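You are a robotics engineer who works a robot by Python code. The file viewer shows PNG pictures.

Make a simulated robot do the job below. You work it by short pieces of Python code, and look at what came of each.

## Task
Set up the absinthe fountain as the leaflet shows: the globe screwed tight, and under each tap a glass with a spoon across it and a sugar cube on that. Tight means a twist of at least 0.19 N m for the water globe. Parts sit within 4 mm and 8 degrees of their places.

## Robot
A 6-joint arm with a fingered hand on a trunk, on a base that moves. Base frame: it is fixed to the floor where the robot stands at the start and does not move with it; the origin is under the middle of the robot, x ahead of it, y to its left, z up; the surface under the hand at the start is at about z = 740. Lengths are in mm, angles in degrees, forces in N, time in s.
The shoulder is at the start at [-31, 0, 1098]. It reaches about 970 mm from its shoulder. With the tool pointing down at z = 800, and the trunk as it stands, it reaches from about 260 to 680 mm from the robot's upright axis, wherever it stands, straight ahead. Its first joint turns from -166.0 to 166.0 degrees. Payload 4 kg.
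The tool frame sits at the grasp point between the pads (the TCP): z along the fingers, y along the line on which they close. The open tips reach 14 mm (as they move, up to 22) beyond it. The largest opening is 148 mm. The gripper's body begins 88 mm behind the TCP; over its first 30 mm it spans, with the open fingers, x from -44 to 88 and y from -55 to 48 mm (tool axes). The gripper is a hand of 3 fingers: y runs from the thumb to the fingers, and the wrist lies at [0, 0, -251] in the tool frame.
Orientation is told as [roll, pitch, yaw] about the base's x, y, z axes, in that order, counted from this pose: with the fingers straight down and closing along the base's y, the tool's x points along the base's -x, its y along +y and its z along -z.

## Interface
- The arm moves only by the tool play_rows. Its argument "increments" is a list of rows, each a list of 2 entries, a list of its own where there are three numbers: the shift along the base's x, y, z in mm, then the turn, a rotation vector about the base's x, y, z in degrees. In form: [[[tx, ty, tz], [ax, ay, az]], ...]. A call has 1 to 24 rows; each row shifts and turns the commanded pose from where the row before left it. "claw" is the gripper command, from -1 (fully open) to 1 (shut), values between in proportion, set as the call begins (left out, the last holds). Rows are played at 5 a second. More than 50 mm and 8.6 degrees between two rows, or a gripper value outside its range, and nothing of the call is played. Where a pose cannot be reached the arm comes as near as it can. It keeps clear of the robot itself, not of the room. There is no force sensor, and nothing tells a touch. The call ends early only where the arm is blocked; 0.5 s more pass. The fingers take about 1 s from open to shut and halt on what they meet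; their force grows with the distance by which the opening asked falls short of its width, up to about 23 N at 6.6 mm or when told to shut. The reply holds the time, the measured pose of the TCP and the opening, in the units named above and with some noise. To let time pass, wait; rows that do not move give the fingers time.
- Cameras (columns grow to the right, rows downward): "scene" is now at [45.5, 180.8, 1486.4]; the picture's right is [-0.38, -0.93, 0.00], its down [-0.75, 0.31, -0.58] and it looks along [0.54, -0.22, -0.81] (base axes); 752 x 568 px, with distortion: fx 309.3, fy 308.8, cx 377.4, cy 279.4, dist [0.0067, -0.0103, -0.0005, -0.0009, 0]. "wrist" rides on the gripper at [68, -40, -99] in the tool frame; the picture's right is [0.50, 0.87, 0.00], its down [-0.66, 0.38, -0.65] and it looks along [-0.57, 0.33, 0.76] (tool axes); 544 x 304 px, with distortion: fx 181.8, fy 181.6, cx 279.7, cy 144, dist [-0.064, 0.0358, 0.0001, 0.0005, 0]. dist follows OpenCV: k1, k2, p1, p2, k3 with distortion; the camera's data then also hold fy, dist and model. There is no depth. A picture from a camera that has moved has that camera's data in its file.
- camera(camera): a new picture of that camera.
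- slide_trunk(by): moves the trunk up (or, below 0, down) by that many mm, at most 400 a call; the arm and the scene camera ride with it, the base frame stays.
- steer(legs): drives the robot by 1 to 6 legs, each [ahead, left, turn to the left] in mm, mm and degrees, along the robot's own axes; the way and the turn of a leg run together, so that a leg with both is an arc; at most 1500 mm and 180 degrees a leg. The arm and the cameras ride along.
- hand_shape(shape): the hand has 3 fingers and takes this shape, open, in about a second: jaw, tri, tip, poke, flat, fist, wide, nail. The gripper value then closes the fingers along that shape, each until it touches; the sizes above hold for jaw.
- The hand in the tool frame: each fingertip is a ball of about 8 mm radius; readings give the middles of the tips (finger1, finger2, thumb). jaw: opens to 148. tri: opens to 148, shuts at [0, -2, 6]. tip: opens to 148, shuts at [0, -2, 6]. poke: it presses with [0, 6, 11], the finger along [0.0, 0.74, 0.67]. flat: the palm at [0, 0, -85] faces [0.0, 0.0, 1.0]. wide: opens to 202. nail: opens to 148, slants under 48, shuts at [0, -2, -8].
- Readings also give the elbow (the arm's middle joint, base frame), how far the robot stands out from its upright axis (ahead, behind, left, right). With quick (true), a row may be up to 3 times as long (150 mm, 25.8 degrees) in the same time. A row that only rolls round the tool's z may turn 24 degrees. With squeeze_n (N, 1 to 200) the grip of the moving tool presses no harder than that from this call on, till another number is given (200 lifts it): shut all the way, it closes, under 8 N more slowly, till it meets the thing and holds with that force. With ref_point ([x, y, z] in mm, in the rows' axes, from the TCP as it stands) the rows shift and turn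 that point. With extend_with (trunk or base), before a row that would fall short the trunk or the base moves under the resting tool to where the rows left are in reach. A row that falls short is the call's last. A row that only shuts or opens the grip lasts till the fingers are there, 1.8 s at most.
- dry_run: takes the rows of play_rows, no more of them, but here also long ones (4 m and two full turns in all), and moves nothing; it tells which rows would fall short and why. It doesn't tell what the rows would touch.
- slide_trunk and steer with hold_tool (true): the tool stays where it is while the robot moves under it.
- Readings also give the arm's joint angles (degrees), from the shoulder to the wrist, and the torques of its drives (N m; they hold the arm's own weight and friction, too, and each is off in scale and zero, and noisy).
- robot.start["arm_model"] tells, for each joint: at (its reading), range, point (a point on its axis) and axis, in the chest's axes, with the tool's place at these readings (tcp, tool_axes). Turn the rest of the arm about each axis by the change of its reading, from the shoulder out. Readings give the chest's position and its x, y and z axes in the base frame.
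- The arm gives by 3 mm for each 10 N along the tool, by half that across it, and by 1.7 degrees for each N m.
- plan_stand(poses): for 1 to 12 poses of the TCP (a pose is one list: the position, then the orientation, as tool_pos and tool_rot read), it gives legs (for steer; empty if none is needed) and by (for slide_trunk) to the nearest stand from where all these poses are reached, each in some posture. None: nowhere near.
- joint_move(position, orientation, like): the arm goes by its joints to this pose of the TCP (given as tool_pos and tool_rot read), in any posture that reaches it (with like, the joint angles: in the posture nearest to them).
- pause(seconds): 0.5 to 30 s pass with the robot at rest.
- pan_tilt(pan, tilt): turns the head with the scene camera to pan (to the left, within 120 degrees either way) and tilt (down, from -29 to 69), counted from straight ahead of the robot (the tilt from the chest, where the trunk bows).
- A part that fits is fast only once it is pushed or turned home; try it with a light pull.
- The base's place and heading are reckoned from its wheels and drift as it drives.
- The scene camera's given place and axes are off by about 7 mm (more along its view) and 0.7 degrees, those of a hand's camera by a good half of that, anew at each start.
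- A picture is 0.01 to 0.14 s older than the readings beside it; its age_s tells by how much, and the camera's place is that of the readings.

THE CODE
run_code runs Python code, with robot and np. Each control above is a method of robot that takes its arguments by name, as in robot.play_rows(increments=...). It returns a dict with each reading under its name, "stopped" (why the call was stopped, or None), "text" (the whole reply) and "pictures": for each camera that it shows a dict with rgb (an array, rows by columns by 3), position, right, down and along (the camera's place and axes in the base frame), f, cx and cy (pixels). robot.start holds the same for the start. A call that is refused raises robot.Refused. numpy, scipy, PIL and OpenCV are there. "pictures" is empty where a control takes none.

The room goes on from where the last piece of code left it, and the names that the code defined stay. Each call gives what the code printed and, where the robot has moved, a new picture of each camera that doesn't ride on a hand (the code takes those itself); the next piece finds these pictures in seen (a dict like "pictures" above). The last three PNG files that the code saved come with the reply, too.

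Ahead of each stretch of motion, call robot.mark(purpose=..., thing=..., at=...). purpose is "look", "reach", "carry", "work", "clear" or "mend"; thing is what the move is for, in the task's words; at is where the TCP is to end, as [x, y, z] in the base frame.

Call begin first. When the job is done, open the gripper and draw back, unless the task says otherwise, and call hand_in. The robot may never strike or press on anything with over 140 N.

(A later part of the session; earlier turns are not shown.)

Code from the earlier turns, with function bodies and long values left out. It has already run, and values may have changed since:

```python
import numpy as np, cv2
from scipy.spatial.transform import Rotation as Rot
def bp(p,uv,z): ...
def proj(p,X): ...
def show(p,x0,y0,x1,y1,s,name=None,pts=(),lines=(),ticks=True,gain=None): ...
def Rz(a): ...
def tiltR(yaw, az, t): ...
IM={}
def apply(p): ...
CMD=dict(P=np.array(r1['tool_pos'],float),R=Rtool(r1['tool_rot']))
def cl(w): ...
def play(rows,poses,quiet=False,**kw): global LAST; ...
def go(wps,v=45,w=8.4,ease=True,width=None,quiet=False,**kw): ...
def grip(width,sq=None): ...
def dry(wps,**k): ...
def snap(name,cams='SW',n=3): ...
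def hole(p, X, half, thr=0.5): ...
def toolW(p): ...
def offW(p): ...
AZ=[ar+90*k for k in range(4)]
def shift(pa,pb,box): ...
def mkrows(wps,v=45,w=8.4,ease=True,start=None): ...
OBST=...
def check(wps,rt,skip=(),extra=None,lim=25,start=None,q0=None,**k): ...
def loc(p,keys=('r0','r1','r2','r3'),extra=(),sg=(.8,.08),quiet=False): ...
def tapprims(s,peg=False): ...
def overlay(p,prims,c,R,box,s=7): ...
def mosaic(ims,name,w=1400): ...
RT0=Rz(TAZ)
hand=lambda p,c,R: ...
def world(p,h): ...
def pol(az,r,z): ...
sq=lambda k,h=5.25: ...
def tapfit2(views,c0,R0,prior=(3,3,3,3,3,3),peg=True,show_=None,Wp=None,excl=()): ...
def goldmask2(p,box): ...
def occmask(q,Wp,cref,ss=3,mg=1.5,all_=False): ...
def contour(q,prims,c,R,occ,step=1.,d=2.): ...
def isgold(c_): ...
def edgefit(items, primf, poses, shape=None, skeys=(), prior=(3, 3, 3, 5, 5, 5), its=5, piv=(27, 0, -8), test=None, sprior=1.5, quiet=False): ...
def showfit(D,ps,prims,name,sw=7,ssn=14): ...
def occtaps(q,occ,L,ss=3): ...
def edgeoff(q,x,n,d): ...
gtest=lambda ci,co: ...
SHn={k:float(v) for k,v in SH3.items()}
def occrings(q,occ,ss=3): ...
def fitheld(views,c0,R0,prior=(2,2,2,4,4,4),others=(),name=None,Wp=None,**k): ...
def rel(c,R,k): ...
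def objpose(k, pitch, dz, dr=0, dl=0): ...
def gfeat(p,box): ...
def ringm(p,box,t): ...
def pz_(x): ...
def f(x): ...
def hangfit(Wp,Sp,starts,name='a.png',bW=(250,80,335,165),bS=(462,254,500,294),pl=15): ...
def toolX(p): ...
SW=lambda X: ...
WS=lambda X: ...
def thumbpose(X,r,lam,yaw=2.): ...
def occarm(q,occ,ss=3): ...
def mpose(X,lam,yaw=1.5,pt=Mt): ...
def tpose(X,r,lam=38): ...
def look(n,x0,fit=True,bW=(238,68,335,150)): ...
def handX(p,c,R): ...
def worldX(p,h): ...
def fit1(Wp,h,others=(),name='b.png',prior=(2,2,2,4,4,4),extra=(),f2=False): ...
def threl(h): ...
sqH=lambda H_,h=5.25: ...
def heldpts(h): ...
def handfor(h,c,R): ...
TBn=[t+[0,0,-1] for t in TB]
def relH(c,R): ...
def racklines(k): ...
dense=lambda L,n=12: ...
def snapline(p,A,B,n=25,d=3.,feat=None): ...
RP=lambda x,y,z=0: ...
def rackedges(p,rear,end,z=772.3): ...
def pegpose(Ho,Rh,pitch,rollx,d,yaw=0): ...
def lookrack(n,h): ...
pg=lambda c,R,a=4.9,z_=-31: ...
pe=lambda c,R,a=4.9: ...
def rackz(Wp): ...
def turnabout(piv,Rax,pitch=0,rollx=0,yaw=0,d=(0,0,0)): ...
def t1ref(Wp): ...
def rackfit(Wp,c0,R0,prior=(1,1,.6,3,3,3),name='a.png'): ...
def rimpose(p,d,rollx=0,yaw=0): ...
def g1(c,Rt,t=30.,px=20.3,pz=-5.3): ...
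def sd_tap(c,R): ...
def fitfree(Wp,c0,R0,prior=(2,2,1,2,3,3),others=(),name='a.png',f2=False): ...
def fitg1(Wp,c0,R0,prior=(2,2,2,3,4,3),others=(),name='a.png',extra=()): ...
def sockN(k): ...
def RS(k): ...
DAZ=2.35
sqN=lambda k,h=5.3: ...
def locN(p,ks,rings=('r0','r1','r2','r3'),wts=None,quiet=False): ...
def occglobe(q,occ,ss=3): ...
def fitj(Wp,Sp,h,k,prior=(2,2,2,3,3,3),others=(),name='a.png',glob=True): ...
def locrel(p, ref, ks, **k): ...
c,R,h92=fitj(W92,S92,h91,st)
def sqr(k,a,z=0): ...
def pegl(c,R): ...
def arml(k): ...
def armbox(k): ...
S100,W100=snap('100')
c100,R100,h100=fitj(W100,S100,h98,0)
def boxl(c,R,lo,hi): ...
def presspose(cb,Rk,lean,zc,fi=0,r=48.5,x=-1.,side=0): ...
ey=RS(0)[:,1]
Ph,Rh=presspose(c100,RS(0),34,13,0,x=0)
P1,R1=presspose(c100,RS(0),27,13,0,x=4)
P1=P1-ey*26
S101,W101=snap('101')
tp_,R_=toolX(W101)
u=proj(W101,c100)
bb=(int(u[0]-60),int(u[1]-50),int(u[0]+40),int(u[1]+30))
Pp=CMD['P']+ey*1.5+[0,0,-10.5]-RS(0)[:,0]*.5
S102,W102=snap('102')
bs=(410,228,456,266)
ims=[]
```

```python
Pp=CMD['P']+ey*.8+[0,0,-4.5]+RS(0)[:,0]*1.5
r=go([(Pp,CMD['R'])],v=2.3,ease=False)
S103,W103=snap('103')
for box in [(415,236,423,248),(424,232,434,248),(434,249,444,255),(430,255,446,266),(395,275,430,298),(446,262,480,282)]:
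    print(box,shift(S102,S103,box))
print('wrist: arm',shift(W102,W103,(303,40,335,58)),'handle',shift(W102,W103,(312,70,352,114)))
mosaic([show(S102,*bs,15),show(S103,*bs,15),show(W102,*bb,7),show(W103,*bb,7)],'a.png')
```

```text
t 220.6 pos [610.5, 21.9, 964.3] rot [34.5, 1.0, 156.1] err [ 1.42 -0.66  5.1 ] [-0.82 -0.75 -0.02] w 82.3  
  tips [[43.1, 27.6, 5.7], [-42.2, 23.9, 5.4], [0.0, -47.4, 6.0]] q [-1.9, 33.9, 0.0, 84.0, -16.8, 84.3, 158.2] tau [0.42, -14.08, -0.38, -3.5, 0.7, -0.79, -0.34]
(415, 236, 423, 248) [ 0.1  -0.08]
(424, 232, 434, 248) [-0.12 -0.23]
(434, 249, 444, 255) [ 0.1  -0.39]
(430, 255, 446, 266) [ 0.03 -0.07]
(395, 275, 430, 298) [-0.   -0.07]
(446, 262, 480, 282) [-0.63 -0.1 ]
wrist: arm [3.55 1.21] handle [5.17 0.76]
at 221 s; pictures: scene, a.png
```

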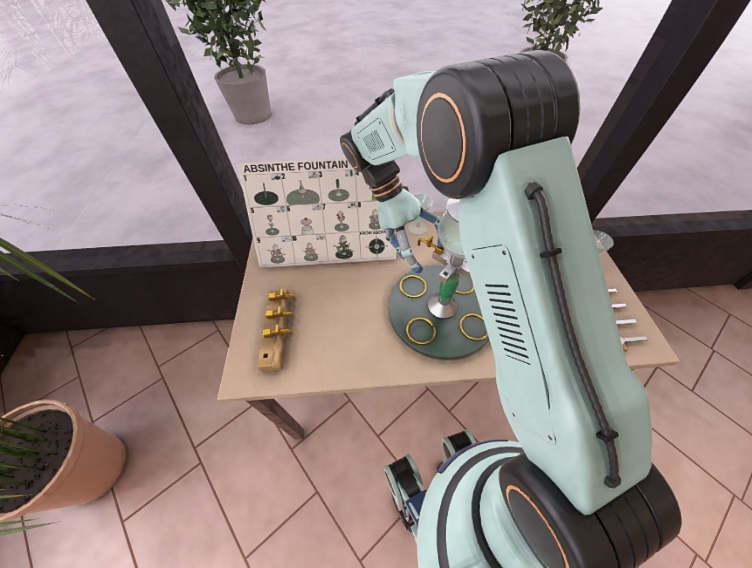

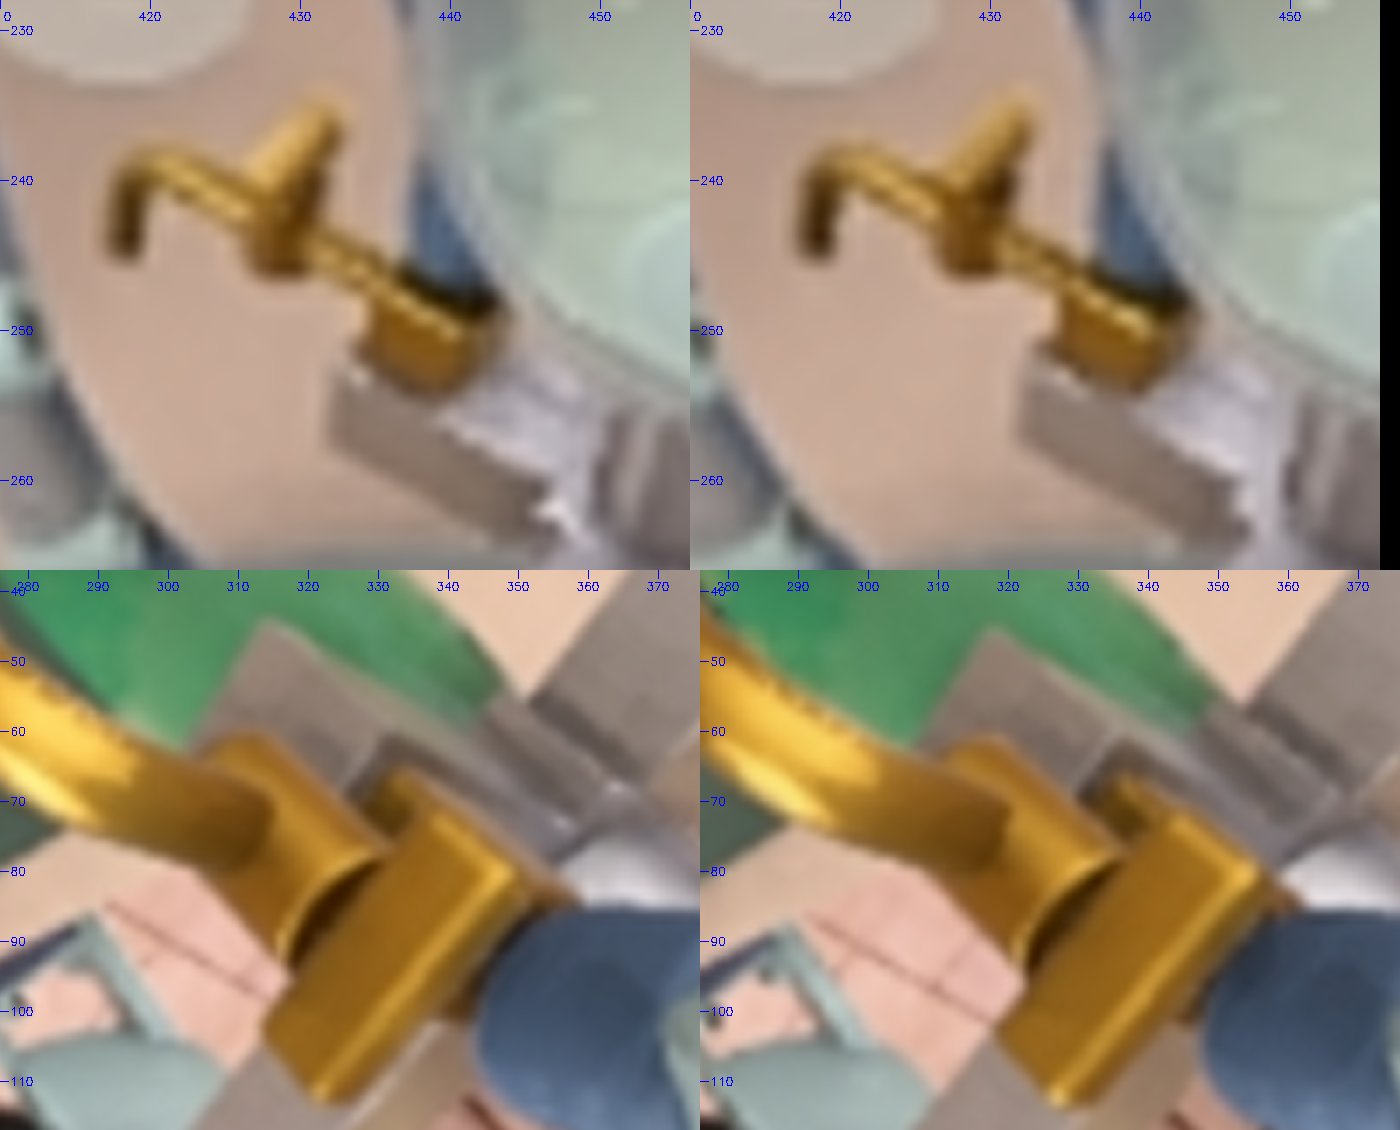

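```python
from scipy.interpolate import PchipInterpolator
def GR(az,lean,laz=None): return tiltR(90+az,az if laz is None else laz,lean)
def spl(keys_,n=6):
    # keys: (P, az, lean, leanAz); smooth path through them
    K=np.array([np.r_[k[0],k[1],k[2]*np.cos(np.radians(k[3] if len(k)>3 else k[1])),k[2]*np.sin(np.radians(k[3] if len(k)>3 else k[1]))] for k in keys_],float)
    d=np.maximum(np.linalg.norm(np.diff(K[:,:3],axis=0),axis=1)/45,np.linalg.norm(np.diff(K[:,3:],axis=0),axis=1)/8.4);t=np.r_[0,np.cumsum(d**.8)]
    f=PchipInterpolator(t,K);tt=np.concatenate([np.linspace(a,b,n+1)[1:] for a,b in zip(t[:-1],t[1:])])
    return [(x[:3],tiltR(90+x[3],np.degrees(np.arctan2(x[5],x[4])),np.hypot(x[4],x[5]))) for x in f(tt)]
cT0,RT0s=sockN(0)+[0,0,17.7]+RS(0)[:,0]*1.0,RS(0)@Rot.from_euler('y',3.5,degrees=True).as_matrix()
OBST['T0']=sd_tap(cT0,RT0s)
az0=AZ[0]+DAZ;Rt1=Rz(5)@RT0
Pg,Rg=g1(TBn[1],Rt1,t=29.5);Ppre=Pg+Rt1@[3.5,-.9,16]
A1=CMD['P']+[0,0,19];A2=A1+ey*32+RS(0)[:,0]*8+[0,0,1]
path=[(A1,CMD['R'],7),(A2,CMD['R'],18)]+spl([(A2,az0,34),(pol(112,165,985),az0+22,27),([520,190,955],150,14),([470,262,900],220,15),([438,312,845],277,27),(Ppre,293.7,29.5)])
q=check(path[1:],48.5,lim=30,start=(A1,CMD['R']));print(q,Ppre)
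dry(path)
```

```text
rows 31 ikerr 0.0 armclear 142 qmin [ -28.   21.   85.  -23.   10. -119.] qmax [ -3.  41. 113.  66.  86. 160.] maxstep 12.8
   {'table': (25.0, 'f3tip', [431.0, 328.0, 802.0]), 'globe': (8.8, 'f1mid', [595.0, 33.0, 979.0]), 'tap1': (3.6, 'f3tip', [431.0, 328.0, 802.0]), 'tap2': (12.8, 'f2tip', [431.0, 328.0, 802.0]), 'rack': (20.2, 'f3tip', [431.0, 328.0, 802.0]), 'T0': (14.1, 'f1tip', [595.0, 33.0, 979.0])}
[ -20.28   41.38    0.    103.56   65.57   24.01 -118.72] [430.76 328.09 801.88]
every row is in reach
fingertips at the last pose, as now bent (base frame): [[380.0, 336.0, 811.0], [460.0, 367.0, 809.0], [446.0, 292.0, 773.0]]
at 221 s; pictures: scene
```

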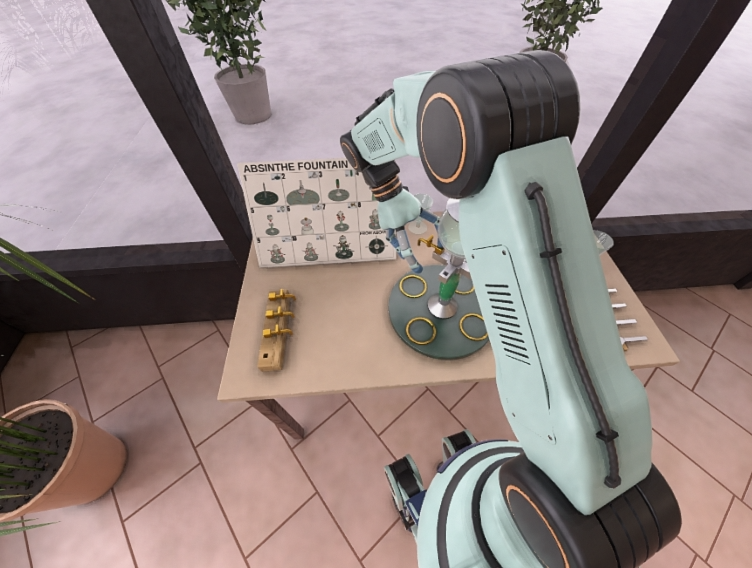

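```python
OBST['tap1']=sd_tap(TBn[1],Rt1)
Ppre=Pg+Rt1@[5,-.9,18]
pp=spl([(A2,az0,34),(pol(110,160,985),az0+18,28),([548,150,968],az0+52,17,100),([505,215,935],175,5,80),([465,272,890],230,12,325),([438,314,842],277,26,300),(Ppre,293.7,29.5)])
path1=[(A1,CMD['R'],7),(A2,CMD['R'],18)]+pp[:12];path2=pp[12:]
q=check(path1[1:],48.5,lim=30,start=(A1,CMD['R']));print(len(mkrows(path1)[0]))
q=check(path2,48.5,lim=30,start=pp[11],q0=q)
assert len(mkrows(path2,start=pp[11])[0])<=24
robot.mark(purpose='clear',thing='tap 1',at=np.round(pp[11][0]).tolist())
r=go(path1)
S104=snap('104','S')
show(S104,380,200,500,300,8,'a.png')
```

```text
rows 10 ikerr 0.0 armclear 142 qmin [-17.  25.  85. -18.  65. 123.] qmax [ -3.  32.  94. -15.  86. 160.] maxstep 2.8
   {'globe': (8.9, 'f1mid', [595.0, 34.0, 979.0]), 'T0': (14.1, 'f1tip', [595.0, 34.0, 979.0])}
13
rows 23 ikerr 0.0 armclear 176 qmin [ -20.   25.   94.  -16.   24. -119.] qmax [-17.  41. 104.  66.  64. 120.] maxstep 6.9
   {'table': (27.0, 'f3tip', [431.0, 327.0, 804.0]), 'tap1': (5.1, 'f3tip', [431.0, 327.0, 804.0]), 'tap2': (14.3, 'f2tip', [431.0, 327.0, 804.0]), 'rack': (21.8, 'f3tip', [431.0, 327.0, 804.0])}
t 223.6 pos [547.7, 149.8, 968.5] rot [16.1, -5.4, -152.5] err [-0.28 -0.16  0.5 ] [0.   0.18 0.12] w 80.3  
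  tips [[42.7, 23.8, 5.4], [-42.2, 23.9, 5.4], [0.0, -47.4, 6.0]] q [-16.8, 25.3, 0.0, 93.6, -16.4, 65.3, 123.0] tau [0.44, -18.26, -0.27, -5.85, -0.15, 0.14, -0.09]
at 224 s; pictures: scene, a.png
```

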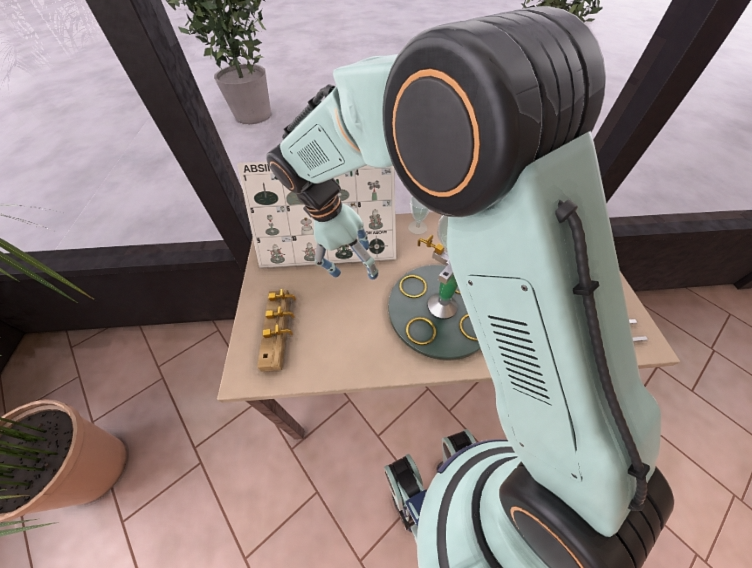

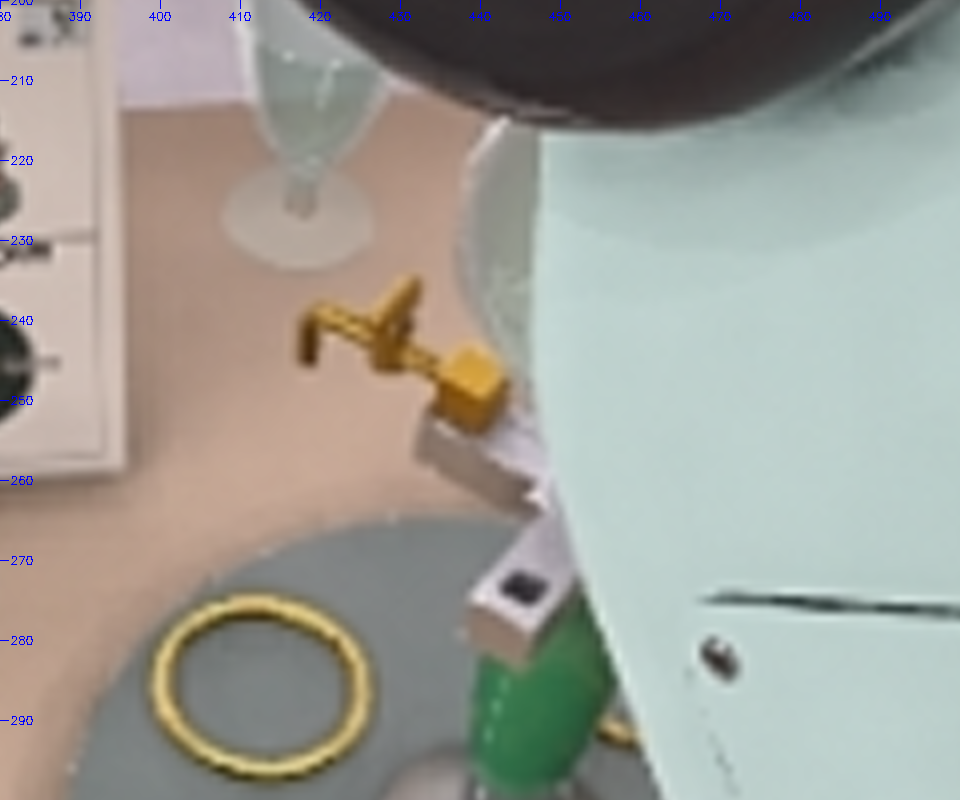

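```python
robot.mark(purpose='reach',thing='tap 2',at=np.round(Pg).tolist())
r=go(path2,width=81)
S105,W105=snap('105')
cf,Rf=fitfree(W105,TBn[1],Rt1,others=[(TBn[2],RT0),(TBn[3],RT0)])
print('d',(cf-TBn[1])@RT0,Rot.from_matrix(RT0.T@Rf).as_euler('yxz',degrees=True),'offW',offW(W105)@RT0)
```

```text
t 228.6 pos [430.5, 325.6, 804.6] rot [29.4, -0.1, 23.9] err [-0.88 -1.16  0.7 ] [-0.08 -0.09  0.16] w 80.3  
  tips [[42.7, 23.8, 5.4], [-42.2, 23.9, 5.4], [0.0, -47.4, 6.0]] q [-20.2, 40.8, 0.0, 104.1, 65.4, 24.0, -118.9] tau [-0.97, -20.07, -0.25, -4.2, 0.26, 0.26, -0.1]
 d [ 0.1  -0.06  0.07 -0.01 -0.03 -0.04] sd [0.2  0.14 0.19 0.31 0.2  0.16]
 n [246] rms 0.32
d [ 2.   -1.42  0.78] [ 0.77 -0.01  5.26] offW [ 1.95 -0.9   1.14]
at 229 s; pictures: scene, a.png
```

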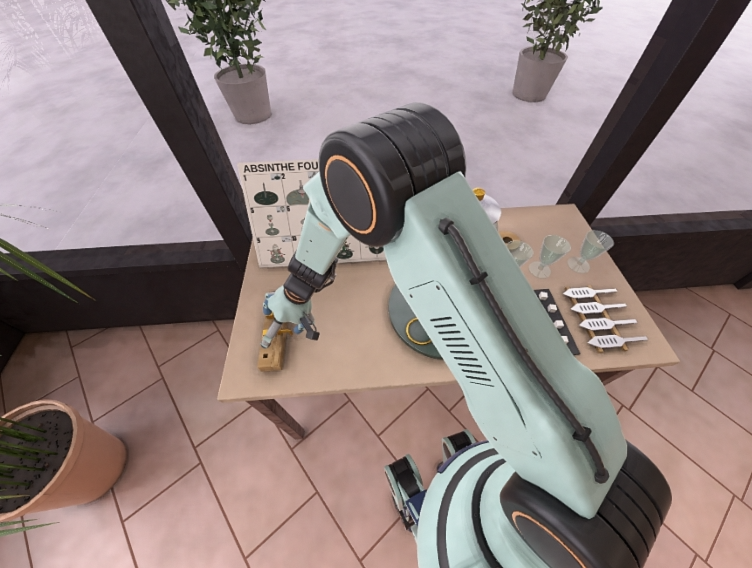

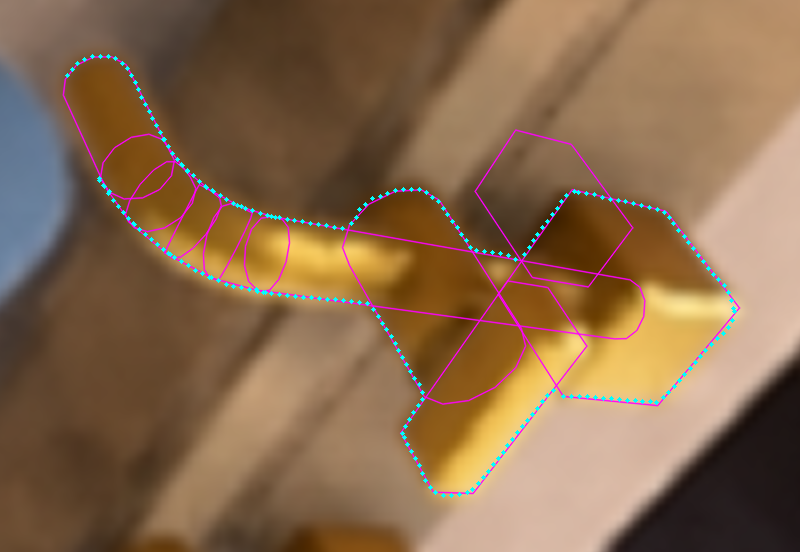

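```python
def graspTap(cf,Rf,Wp,lat=-.9):
    cc=cf-offW(Wp);yaw=Rot.from_matrix(RT0.T@Rf).as_euler('yxz',degrees=True)[2];Rt=Rz(yaw)@RT0
    Pg,Rg=g1(cc,Rt,t=29.5)
    go([(Pg+Rt@[2.5,lat,10],Rg),(Pg+Rt@[.5,lat,3.6],Rg)],v=5,ease=False,quiet=True)
    go([(Pg,Rg)],v=.6,ease=False,width=0,squeeze_n=8)
    for i in range(4):
        r=grip(0);t=np.array(r['fingertips'])
        if np.hypot(t[:2,0],t[:2,1]).max()<10.5: break
    return Pg,Rg,cc,Rt
Pg,Rg,cc,Rt=graspTap(cf,Rf,W105)
W106=snap('106','W')
c0,R0=cc+offW(W106),Rt
for i in range(2):
    ps,s=edgefit([(W106,0,occtaps(W106,occmask(W106,W106,c0,mg=1.8),[(TBn[2],RT0)]))],lambda s:tapprims(s),[(c0,R0)],SHn,prior=(2,2,2,3,3,3),test=lambda ci,co:(ci>45)&(ci-co>30),piv=(25,0,-8),quiet=i==0);c0,R0=ps[0]
showfit(edgefit.D,ps,tapprims(s,True),'a.png',sw=8)
h106=hand(W106,c0,R0);threl(h106);tp_,R_=toolW(W106);print([((tp_+R_@t_-c0)@R0).round(1) for t_ in W106['tips']],h106[0])
```

```text
t 233.7 pos [430.3, 331.1, 787.1] rot [29.3, -0.1, 23.8] err [ 0.52 -0.36  1.6 ] [-0.17 -0.13 -0.14] w 37.9  
  tips [[9.3, 6.1, 5.9], [-5.6, 4.8, 5.9], [0.2, -45.2, 6.8]] q [-20.6, 43.3, 0.0, 102.6, 67.6, 23.3, -120.8] tau [-0.15, -16.86, -0.41, -2.31, -0.17, 0.04, -0.05]
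t 234.0 pos [430.3, 331.1, 787.0] rot [29.3, -0.1, 23.8] err [ 0.52 -0.36  1.5 ] [-0.17 -0.13 -0.14] w 38.1  
  tips [[9.3, 6.1, 5.9], [-5.6, 4.8, 5.9], [0.2, -45.2, 6.8]] q [-20.6, 43.3, 0.0, 102.6, 67.6, 23.2, -120.8] tau [-0.14, -16.43, -0.39, -2.2, -0.18, 0.06, -0.03]
t 234.3 pos [430.3, 331.1, 787.0] rot [29.3, -0.1, 23.8] err [ 0.52 -0.36  1.5 ] [-0.17 -0.13 -0.14] w 38.1  
  tips [[9.3, 6.1, 5.9], [-5.6, 4.8, 5.9], [0.2, -45.2, 6.8]] q [-20.6, 43.3, 0.0, 102.6, 67.6, 23.2, -120.8] tau [-0.13, -16.15, -0.61, -2.35, -0.15, 0.13, -0.03]
t 234.6 pos [430.3, 331.1, 787.0] rot [29.3, -0.1, 23.8] err [ 0.52 -0.36  1.5 ] [-0.17 -0.13 -0.14] w 38.1  
  tips [[9.3, 6.1, 5.9], [-5.6, 4.8, 5.9], [0.2, -45.2, 6.8]] q [-20.6, 43.3, 0.0, 102.6, 67.6, 23.2, -120.8] tau [-0.09, -16.73, -0.46, -2.1, -0.17, 0.06, -0.06]
t 235.1 pos [430.3, 331.1, 787.0] rot [29.3, -0.1, 23.8] err [ 0.52 -0.36  1.5 ] [-0.17 -0.13 -0.14] w 37.9  
  tips [[9.3, 6.1, 5.9], [-5.6, 4.8, 5.9], [0.2, -45.2, 6.8]] q [-20.6, 43.3, 0.0, 102.6, 67.6, 23.2, -120.8] tau [-0.08, -16.61, -0.55, -2.73, -0.16, 0.03, -0.07]
 d [ 0.42 -0.28  0.13 -0.17 -0.32 -0.25] sd [0.22 0.18 0.18 0.33 0.43 0.39]
 n [193] rms 0.30
hand axis in tap: lean out 28.2  side 0.0 tool x in tap [ 0.05 -1.   -0.03]
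[array([18.6, -8.2, -4.2]), array([18.9,  6.8, -4.4]), array([ 62.8,   4.1, -28.9])] [-0.01 23.91 10.98]
at 235 s; pictures: scene, a.png
```

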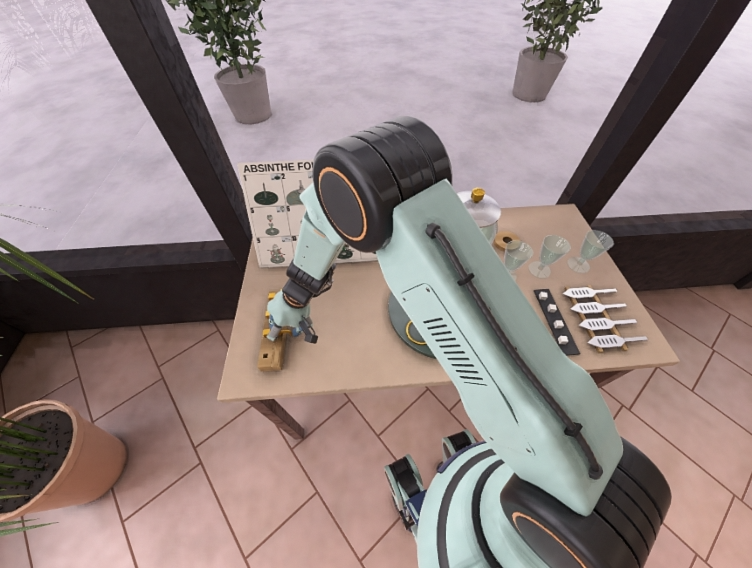

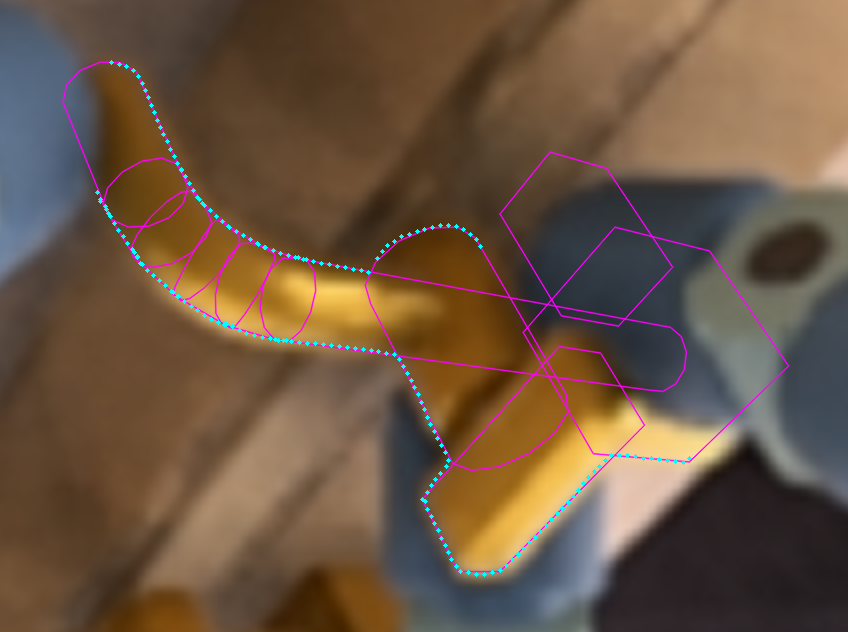

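```python
def fithand(Wp,h,others=(),name=None,prior=(2,2,2,4,4,4)):
    c0,R0=world(Wp,h);ex=Wp.get('ex');Wp['ex']=np.zeros(6);apply(Wp)
    for i in range(3):
        ps,s=edgefit([(Wp,0,occtaps(Wp,occmask(Wp,Wp,c0,mg=1.8),others))],lambda s:tapprims(s),[(c0,R0)],SHn,prior=prior,test=lambda ci,co:(ci>45)&(ci-co>30),piv=(25,0,-8),quiet=i<2);c0,R0=ps[0]
    if name: showfit(edgefit.D,ps,tapprims(s,True),name,sw=8)
    h=hand(Wp,c0,R0);threl(h);tp_,R_=toolW(Wp);print(' tips in tap',[((tp_+R_@t_-c0)@R0).round(1).tolist() for t_ in Wp['tips']],h[0],Wp['tips'].tolist())
    if ex is not None: Wp['ex']=ex;apply(Wp)
    return h
ims=[]
for n in ['W88','W89','W90','W106']:
    print(n,IM[n]['tool'][0]);_=fithand(IM[n],h106 if n!='W90' else h92);ims.append(show(IM[n],215,85,335,175,5.5))
mosaic(ims,'a.png')
```

```text
W88 [356.  366.  785.4]
 d [-0.  0. -0. -0. -0. -0.] sd [0.2  0.18 0.16 0.33 0.28 0.31]
 n [209] rms 0.34
hand axis in tap: lean out 28.6  side -1.3 tool x in tap [-0.   -1.   -0.02]
 tips in tap [[18.1, -12.6, -4.1], [18.6, 9.6, -4.4], [65.9, -0.9, -29.5]] [-1.16 25.11 11.43] [[11.5, 7.4, 6.1], [-10.7, 6.6, 6.6], [0.2, -46.9, 5.8]]
W89 [356.1 365.7 785.3]
 d [-0.   -0.01  0.   -0.01  0.03  0.03] sd [0.22 0.24 0.2  0.41 0.55 0.51]
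 n [188] rms 0.38
hand axis in tap: lean out 28.0  side -1.9 tool x in tap [-0.01 -1.   -0.03]
 tips in tap [[19.0, -8.1, -5.2], [18.7, 8.6, -5.3], [64.5, -0.3, -28.6]] [-0.86 24.59 10.67] [[7.2, 5.4, 6.1], [-9.5, 5.5, 6.8], [-0.2, -45.8, 5.6]]
W90 [353.5 365.7 826.1]
 d [ 0.   -0.02  0.01  0.01  0.03  0.04] sd [0.19 0.24 0.23 0.42 0.41 0.41]
 n [183] rms 0.34
hand axis in tap: lean out 21.0  side -2.1 tool x in tap [-0.02 -1.   -0.03]
 tips in tap [[19.5, -7.9, -3.7], [20.6, 6.8, -4.3], [64.7, -0.7, -22.5]] [-0.5  23.77  8.61] [[7.1, 4.2, 4.8], [-7.6, 3.1, 5.5], [-0.4, -44.7, 6.4]]
W106 [430.3 331.1 787. ]
 d [ 0.  0. -0.  0. -0. -0.] sd [0.22 0.18 0.17 0.33 0.43 0.39]
 n [193] rms 0.30
hand axis in tap: lean out 28.2  side 0.0 tool x in tap [ 0.06 -1.   -0.03]
 tips in tap [[18.6, -8.2, -4.2], [18.9, 6.8, -4.4], [62.7, 4.1, -29.0]] [-0.01 23.89 10.97] [[9.3, 6.1, 5.9], [-5.6, 4.8, 5.9], [0.2, -45.2, 6.8]]
at 235 s; pictures: a.png
```

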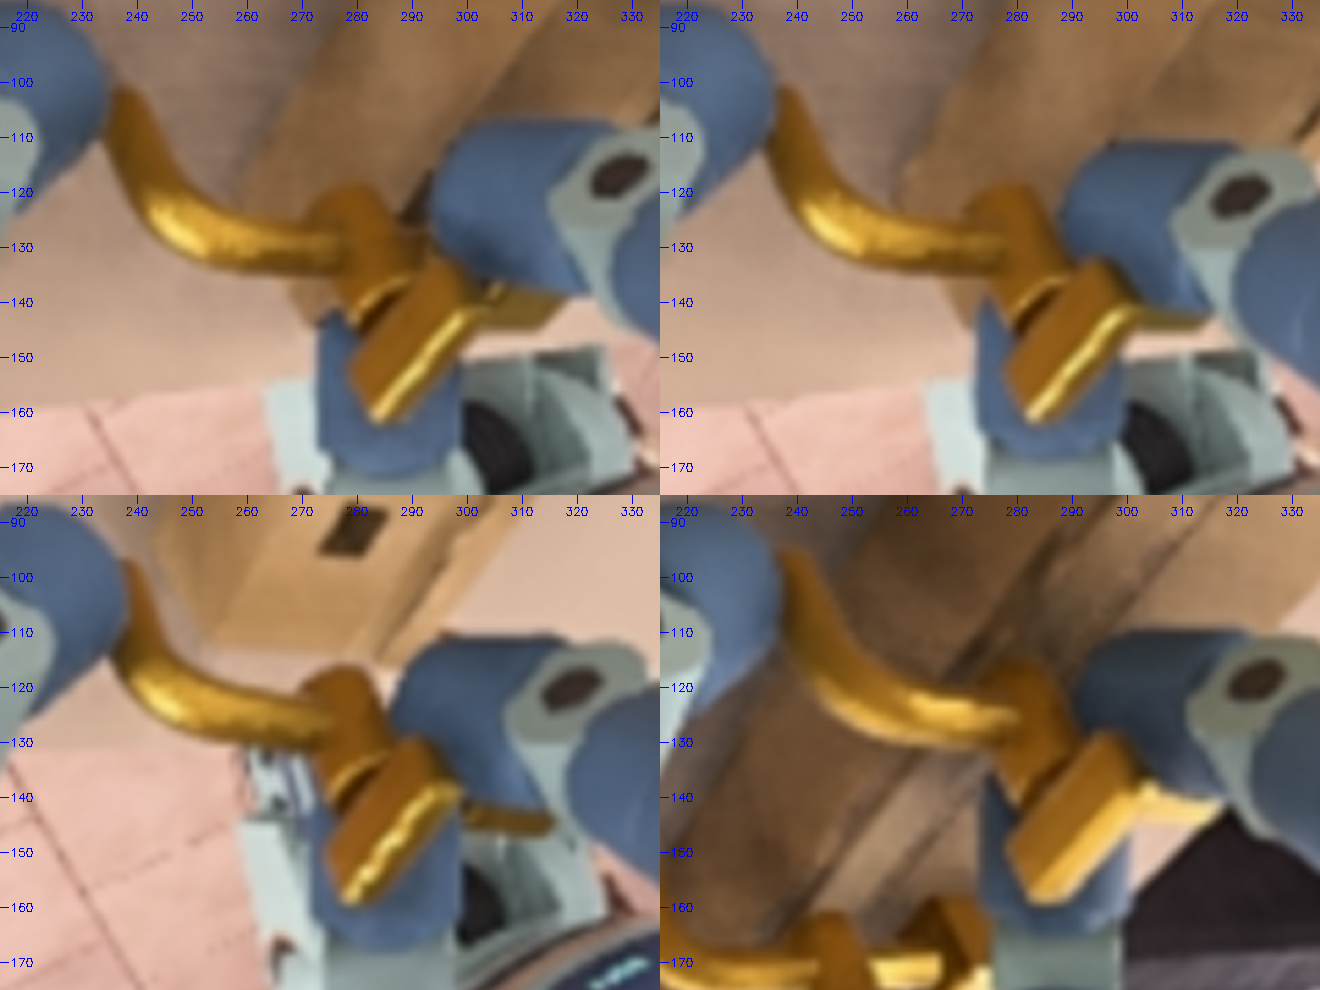

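```python
robot.mark(purpose='mend',thing='tap 2',at=np.round(Pg).tolist())
Rt=Rz(1.5)@RT0;Pg,Rg=g1(cc,Rt,t=29.5)
Pn=CMD['P']+[0,0,3.8]+Rt@[.5,-.5,0]
rows,poses=mkrows([(Pn,CMD['R']),(Pg+Rt@[.8,-.9,3.8],Rg)],v=4,w=2,ease=False);print(rows)
r=play(rows,poses,claw=cl(81))
W107=snap('107','W')
cf,Rf=fitfree(W107,cc+offW(W107),Rt,others=[(TBn[2],RT0),(TBn[3],RT0)])
print('d',(cf-TBn[1])@RT0,Rot.from_matrix(RT0.T@Rf).as_euler('yxz',degrees=True),'offW',offW(W107)@RT0)
tp_,R_=toolW(W107);print([((tp_+R_@t_-cf)@Rf).round(1) for t_ in W107['tips']])
```

```text
[[[-0.3, -0.6, 3.7], [0.0, 0.0, 0.0]], [[-1.0, -0.6, 0.1], [-0.0, 0.0, -1.9]], [[-0.9, -0.5, 0.0], [-0.0, 0.0, -1.8]]]
t 236.2 pos [426.7, 329.2, 789.7] rot [29.2, -0.1, 20.4] err [-0.88 -0.56  0.4 ] [-0.27 -0.16  0.16] w 88.4  
  tips [[41.3, 23.9, 6.4], [-40.2, 23.7, 6.2], [0.6, -61.0, 6.2]] q [-21.3, 42.3, 0.0, 104.7, 72.3, 21.1, -122.1] tau [-0.51, -19.33, -0.35, -4.6, 0.02, 0.39, 0.0]
 d [ 0.05 -0.03  0.04 -0.05  0.02 -0.01] sd [0.15 0.12 0.14 0.27 0.19 0.15]
 n [280] rms 0.47
d [ 2.9  -1.97  1.14] [ 1.07 -0.62  0.43] offW [ 1.89 -1.22  1.09]
[array([  4.8, -42. ,   6.6]), array([ 3.1, 39.5,  7.4]), array([ 78.7,   0.8, -32.9])]
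at 236 s; pictures: scene, a.png
```

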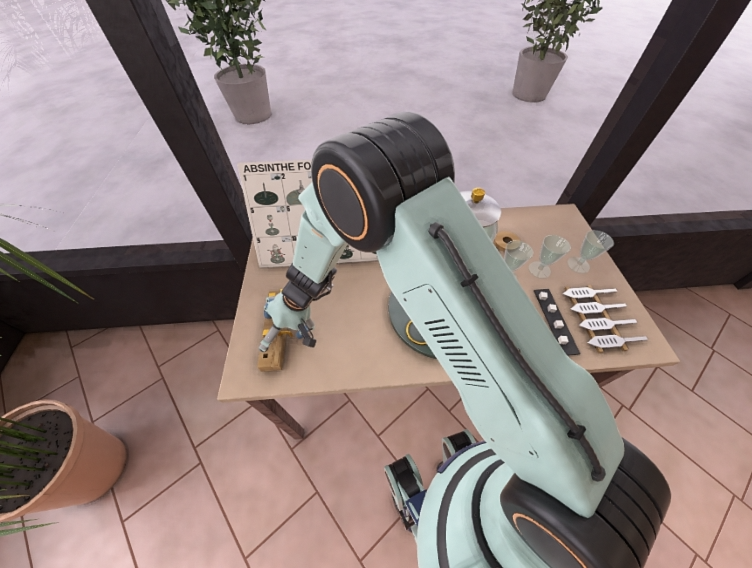

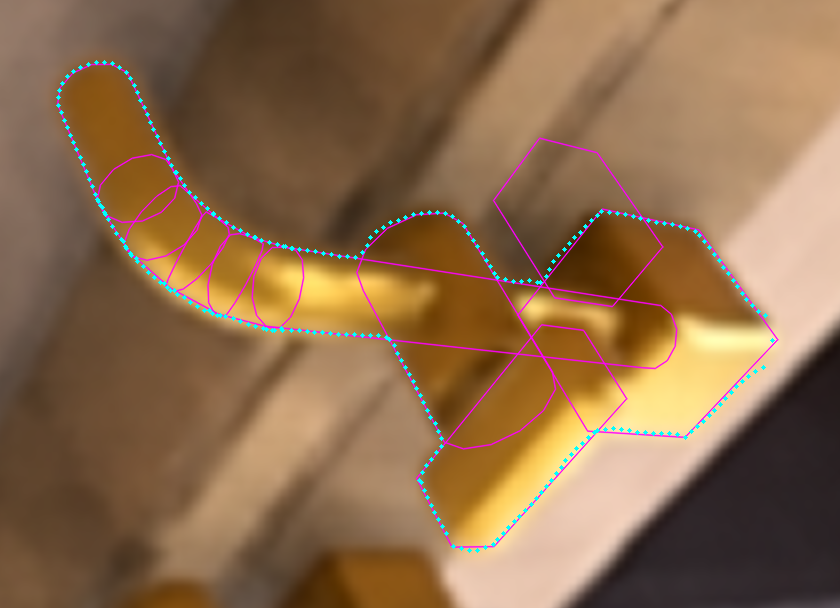

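```python
cc=cf-offW(W107);Rt=Rz(.4)@RT0;Pg,Rg=g1(cc,Rt,t=29.5,px=19.8,pz=-4.8)
print((Pg-CMD['P'])@Rt)
robot.mark(purpose='reach',thing='tap 2',at=np.round(Pg).tolist())
r=go([(Pg,Rg)],v=.7,ease=False,width=0,squeeze_n=8)
t=np.array(r['fingertips'])
if np.hypot(t[:2,0],t[:2,1]).max()>12: r=grip(0)
W108=snap('108','W');h108=fithand(W108,h106,others=[(TBn[2],RT0)],name='a.png')
```

```text
[-0.35  0.06 -2.88]
t 238.0 pos [426.1, 328.9, 786.0] rot [29.6, -0.1, 19.0] err [-1.38 -1.26 -0.4 ] [ 0.11 -0.02 -0.14] w 58.5  
  tips [[23.1, 13.1, 5.7], [-24.9, 15.5, 6.1], [-1.0, -45.2, 5.9]] q [-21.3, 42.5, 0.0, 105.2, 76.4, 20.5, -124.9] tau [-1.26, -19.48, -0.47, -4.31, 0.18, 0.32, -0.08]
t 238.7 pos [426.2, 329.0, 786.0] rot [29.7, -0.1, 19.0] err [-1.28 -1.16 -0.4 ] [ 0.2   0.01 -0.14] w 46.0  
  tips [[13.6, 7.5, 5.9], [-15.2, 9.1, 5.8], [-1.0, -45.2, 5.9]] q [-21.3, 42.5, 0.0, 105.2, 76.4, 20.5, -124.9] tau [-1.06, -19.4, -0.5, -4.32, 0.12, 0.36, -0.05]
 d [-0.  0. -0.  0. -0.  0.] sd [0.22 0.18 0.16 0.33 0.29 0.31]
 n [206] rms 0.33
hand axis in tap: lean out 29.5  side -1.6 tool x in tap [ 0.01 -1.   -0.04]
 tips in tap [[19.2, -13.5, -3.5], [17.6, 15.2, -1.6], [64.9, 2.4, -28.9]] [-0.22 25.59 12.66] [[13.6, 7.5, 5.9], [-15.2, 9.1, 5.8], [-1.0, -45.2, 5.9]]
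at 239 s; pictures: scene, a.png
```

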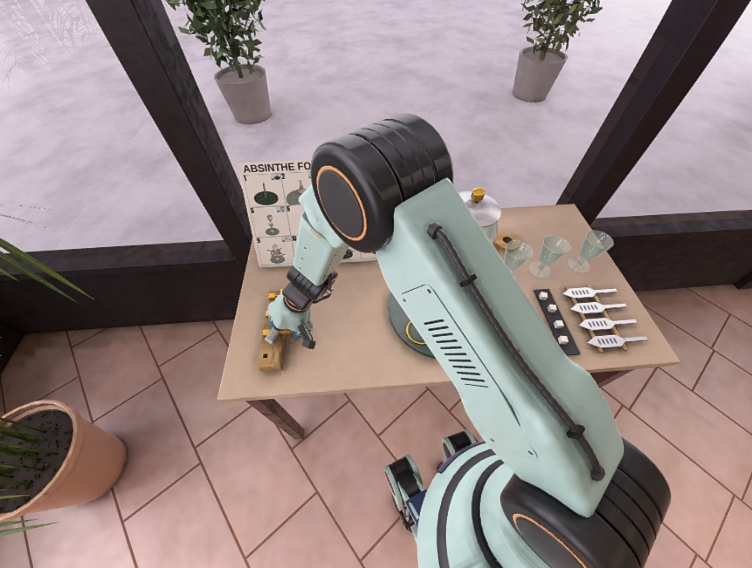

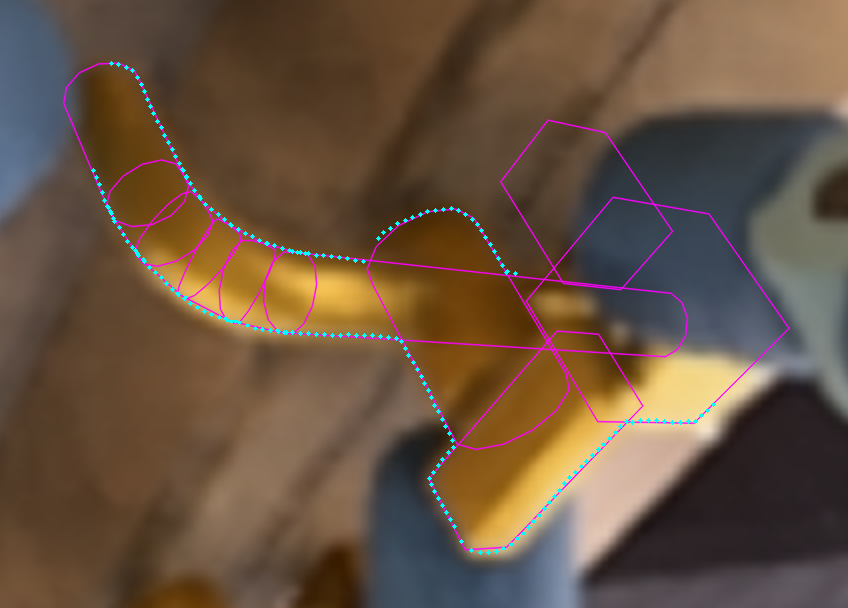

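```python
piv=cc+Rt@[20,0,-5]
P1,R1=turnabout(piv,Rt,0,0,-1.3,d=(-.6,-.9,-.3))
r=go([(P1,R1)],v=.6,ease=False,width=0)
t=np.array(r['fingertips'])
if np.hypot(t[:2,0],t[:2,1]).mean()>10.5: r=grip(0)
W109=snap('109','W');h109=fithand(W109,h108,others=[(TBn[2],RT0)],name='a.png')
```

```text
t 239.8 pos [426.9, 330.5, 787.5] rot [29.5, -0.2, 17.8] err [0.62 0.14 1.4 ] [ 0.04 -0.15 -0.04] w 39.0  
  tips [[9.3, 5.1, 5.8], [-9.2, 3.8, 6.5], [0.1, -44.7, 6.5]] q [-21.8, 42.5, 0.0, 105.5, 77.9, 19.6, -125.0] tau [-1.52, -18.0, -0.22, -4.54, 0.16, 0.39, 0.01]
 d [ 0.01 -0.01  0.01 -0.01  0.    0.  ] sd [0.23 0.22 0.19 0.41 0.36 0.38]
 n [186] rms 0.30
hand axis in tap: lean out 27.3  side -3.1 tool x in tap [ 0.01 -1.   -0.07]
 tips in tap [[19.0, -10.1, -5.8], [19.7, 8.4, -5.8], [62.9, 1.0, -28.6]] [-1.35 24.27  9.92] [[9.3, 5.1, 5.8], [-9.2, 3.8, 6.5], [0.1, -44.7, 6.5]]
at 240 s; pictures: scene, a.png
```

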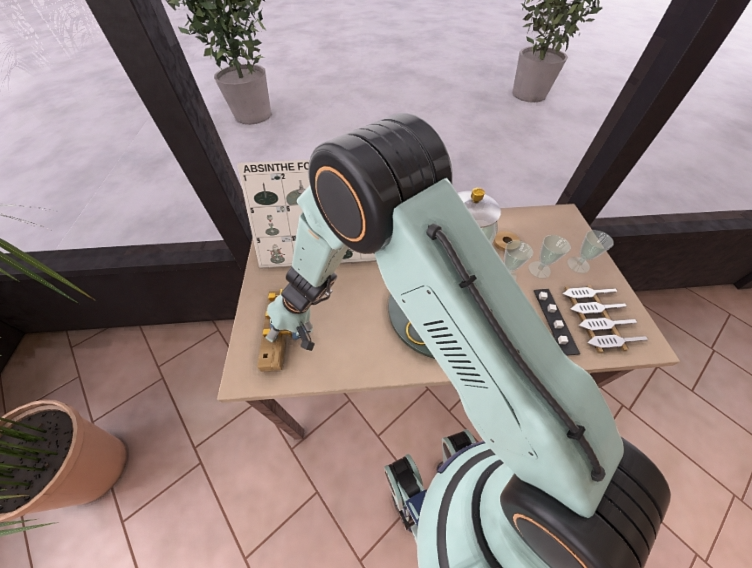

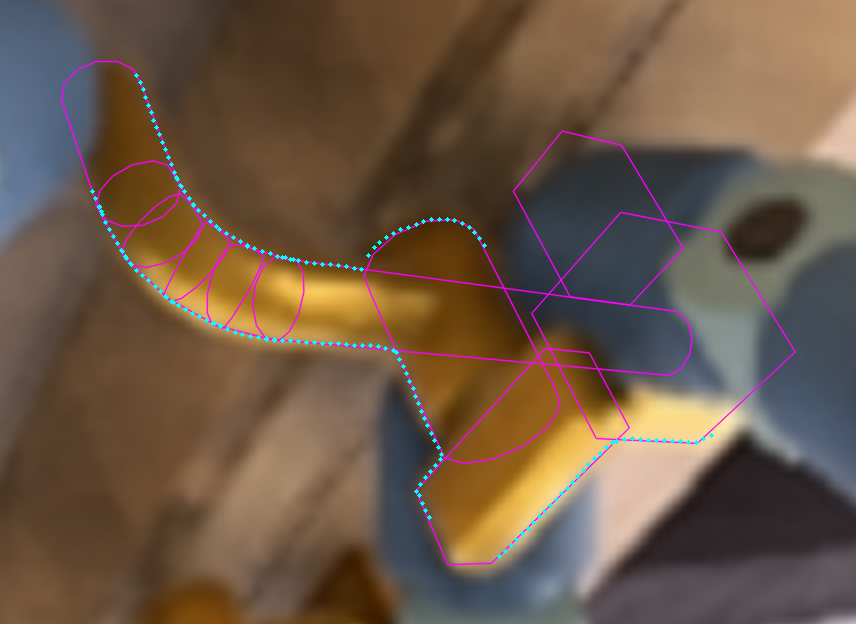

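```python
robot.mark(purpose='carry',thing='tap 2',at=np.round(sockN(3)+RS(3)@[27,0,17]).tolist())
P0_=CMD['P'].copy()
r=go([(P0_+[0,0,3],CMD['R'],1.5),(P0_+[0,0,19],CMD['R'],3.5),(P0_+[0,0,42],CMD['R'],9)],ease=False)
W110=snap('110','W');h110=fithand(W110,h92,others=[(TBn[2],RT0)],name='a.png')
```

```text
t 242.3 pos [426.3, 329.1, 828.8] rot [29.6, -0.2, 17.8] err [ 0.02 -1.26  0.7 ] [ 0.14 -0.12 -0.04] w 35.6  
  tips [[7.0, 4.1, 6.6], [-7.9, 2.8, 4.5], [-0.2, -41.1, 5.5]] q [-21.9, 37.0, 0.0, 107.0, 67.9, 20.8, -114.2] tau [-0.45, -18.73, -0.57, -5.2, 0.08, 0.4, 0.02]
 d [ 0.04  0.09 -0.16  0.06  0.22 -0.02] sd [0.14 0.16 0.15 0.34 0.21 0.27]
 n [173] rms 0.34
hand axis in tap: lean out 15.5  side -7.4 tool x in tap [ 0.18 -0.97 -0.18]
 tips in tap [[19.1, -8.2, -5.6], [18.3, 6.3, -1.3], [61.0, 8.5, -13.8]] [-5.34 21.77  7.33] [[7.0, 4.1, 6.6], [-7.9, 2.8, 4.5], [-0.2, -41.1, 5.5]]
at 242 s; pictures: scene, a.png
```

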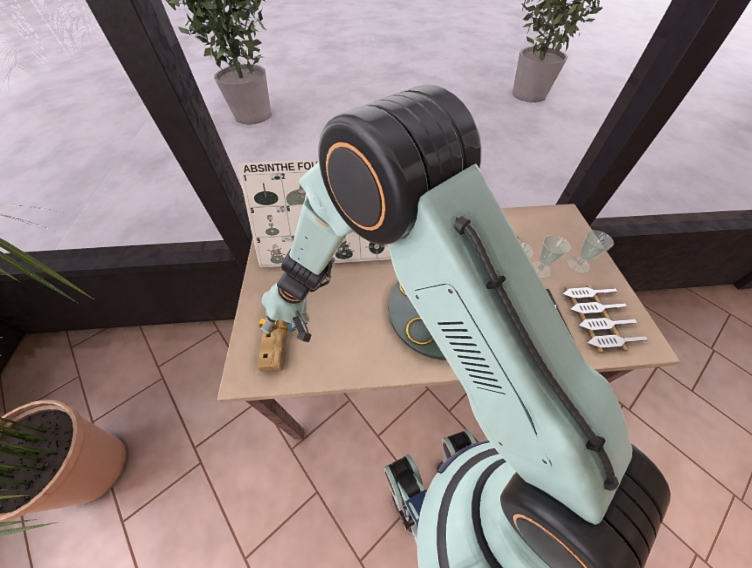

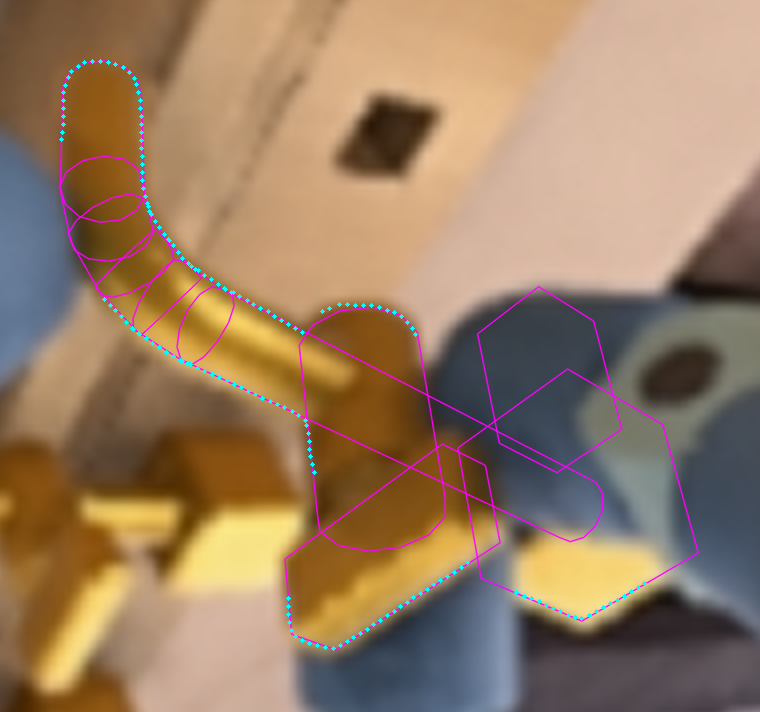

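```python
W111=snap('111','W',6);print(shift(W110,W111,(240,100,300,160)),W111['tips'])
h111=fithand(W111,h110,others=[(TBn[2],RT0),(TBn[3],RT0)],name='a.png',prior=(3,3,3,6,6,6))
RH=[TBn[i]+[0,0,-16] for i in range(4)]
for i in (0,1):
    uv,a=hole(W111,RH[i],8);print(i,(bp(W111,uv,RH[i][2]+offW(W111)[2])-RH[i])@RT0,a)
print('offW',offW(W111)@RT0)
c,R=world(W111,h111);print('tip',(c+R@[0,0,-31]-RH[1])@RT0,Rot.from_matrix(RT0.T@R).as_euler('yxz',degrees=True))
show(W111,180,20,400,220,5,'b.png')
```

```text
[ 0. -0.] [[  7.    4.1   6.6]
 [ -7.9   2.8   4.5]
 [ -0.2 -41.1   5.5]]
 d [-0.  0. -0. -0. -0. -0.] sd [0.14 0.16 0.16 0.35 0.21 0.27]
 n [174] rms 0.38
hand axis in tap: lean out 15.5  side -7.4 tool x in tap [ 0.18 -0.97 -0.18]
 tips in tap [[19.2, -8.2, -5.6], [18.3, 6.2, -1.2], [61.0, 8.6, -13.8]] [-5.37 21.77  7.35] [[7.0, 4.1, 6.6], [-7.9, 2.8, 4.5], [-0.2, -41.1, 5.5]]
0 [ 1.85 -1.46 -0.48] 103.96387862919256
1 [ 2.09 -2.36 -0.48] 100.28423909978352
offW [ 0.59 -0.16 -0.48]
tip [-2.38 -1.45 30.22] [ 14.13 -12.55  -8.41]
at 242 s; pictures: a.png, b.png
```

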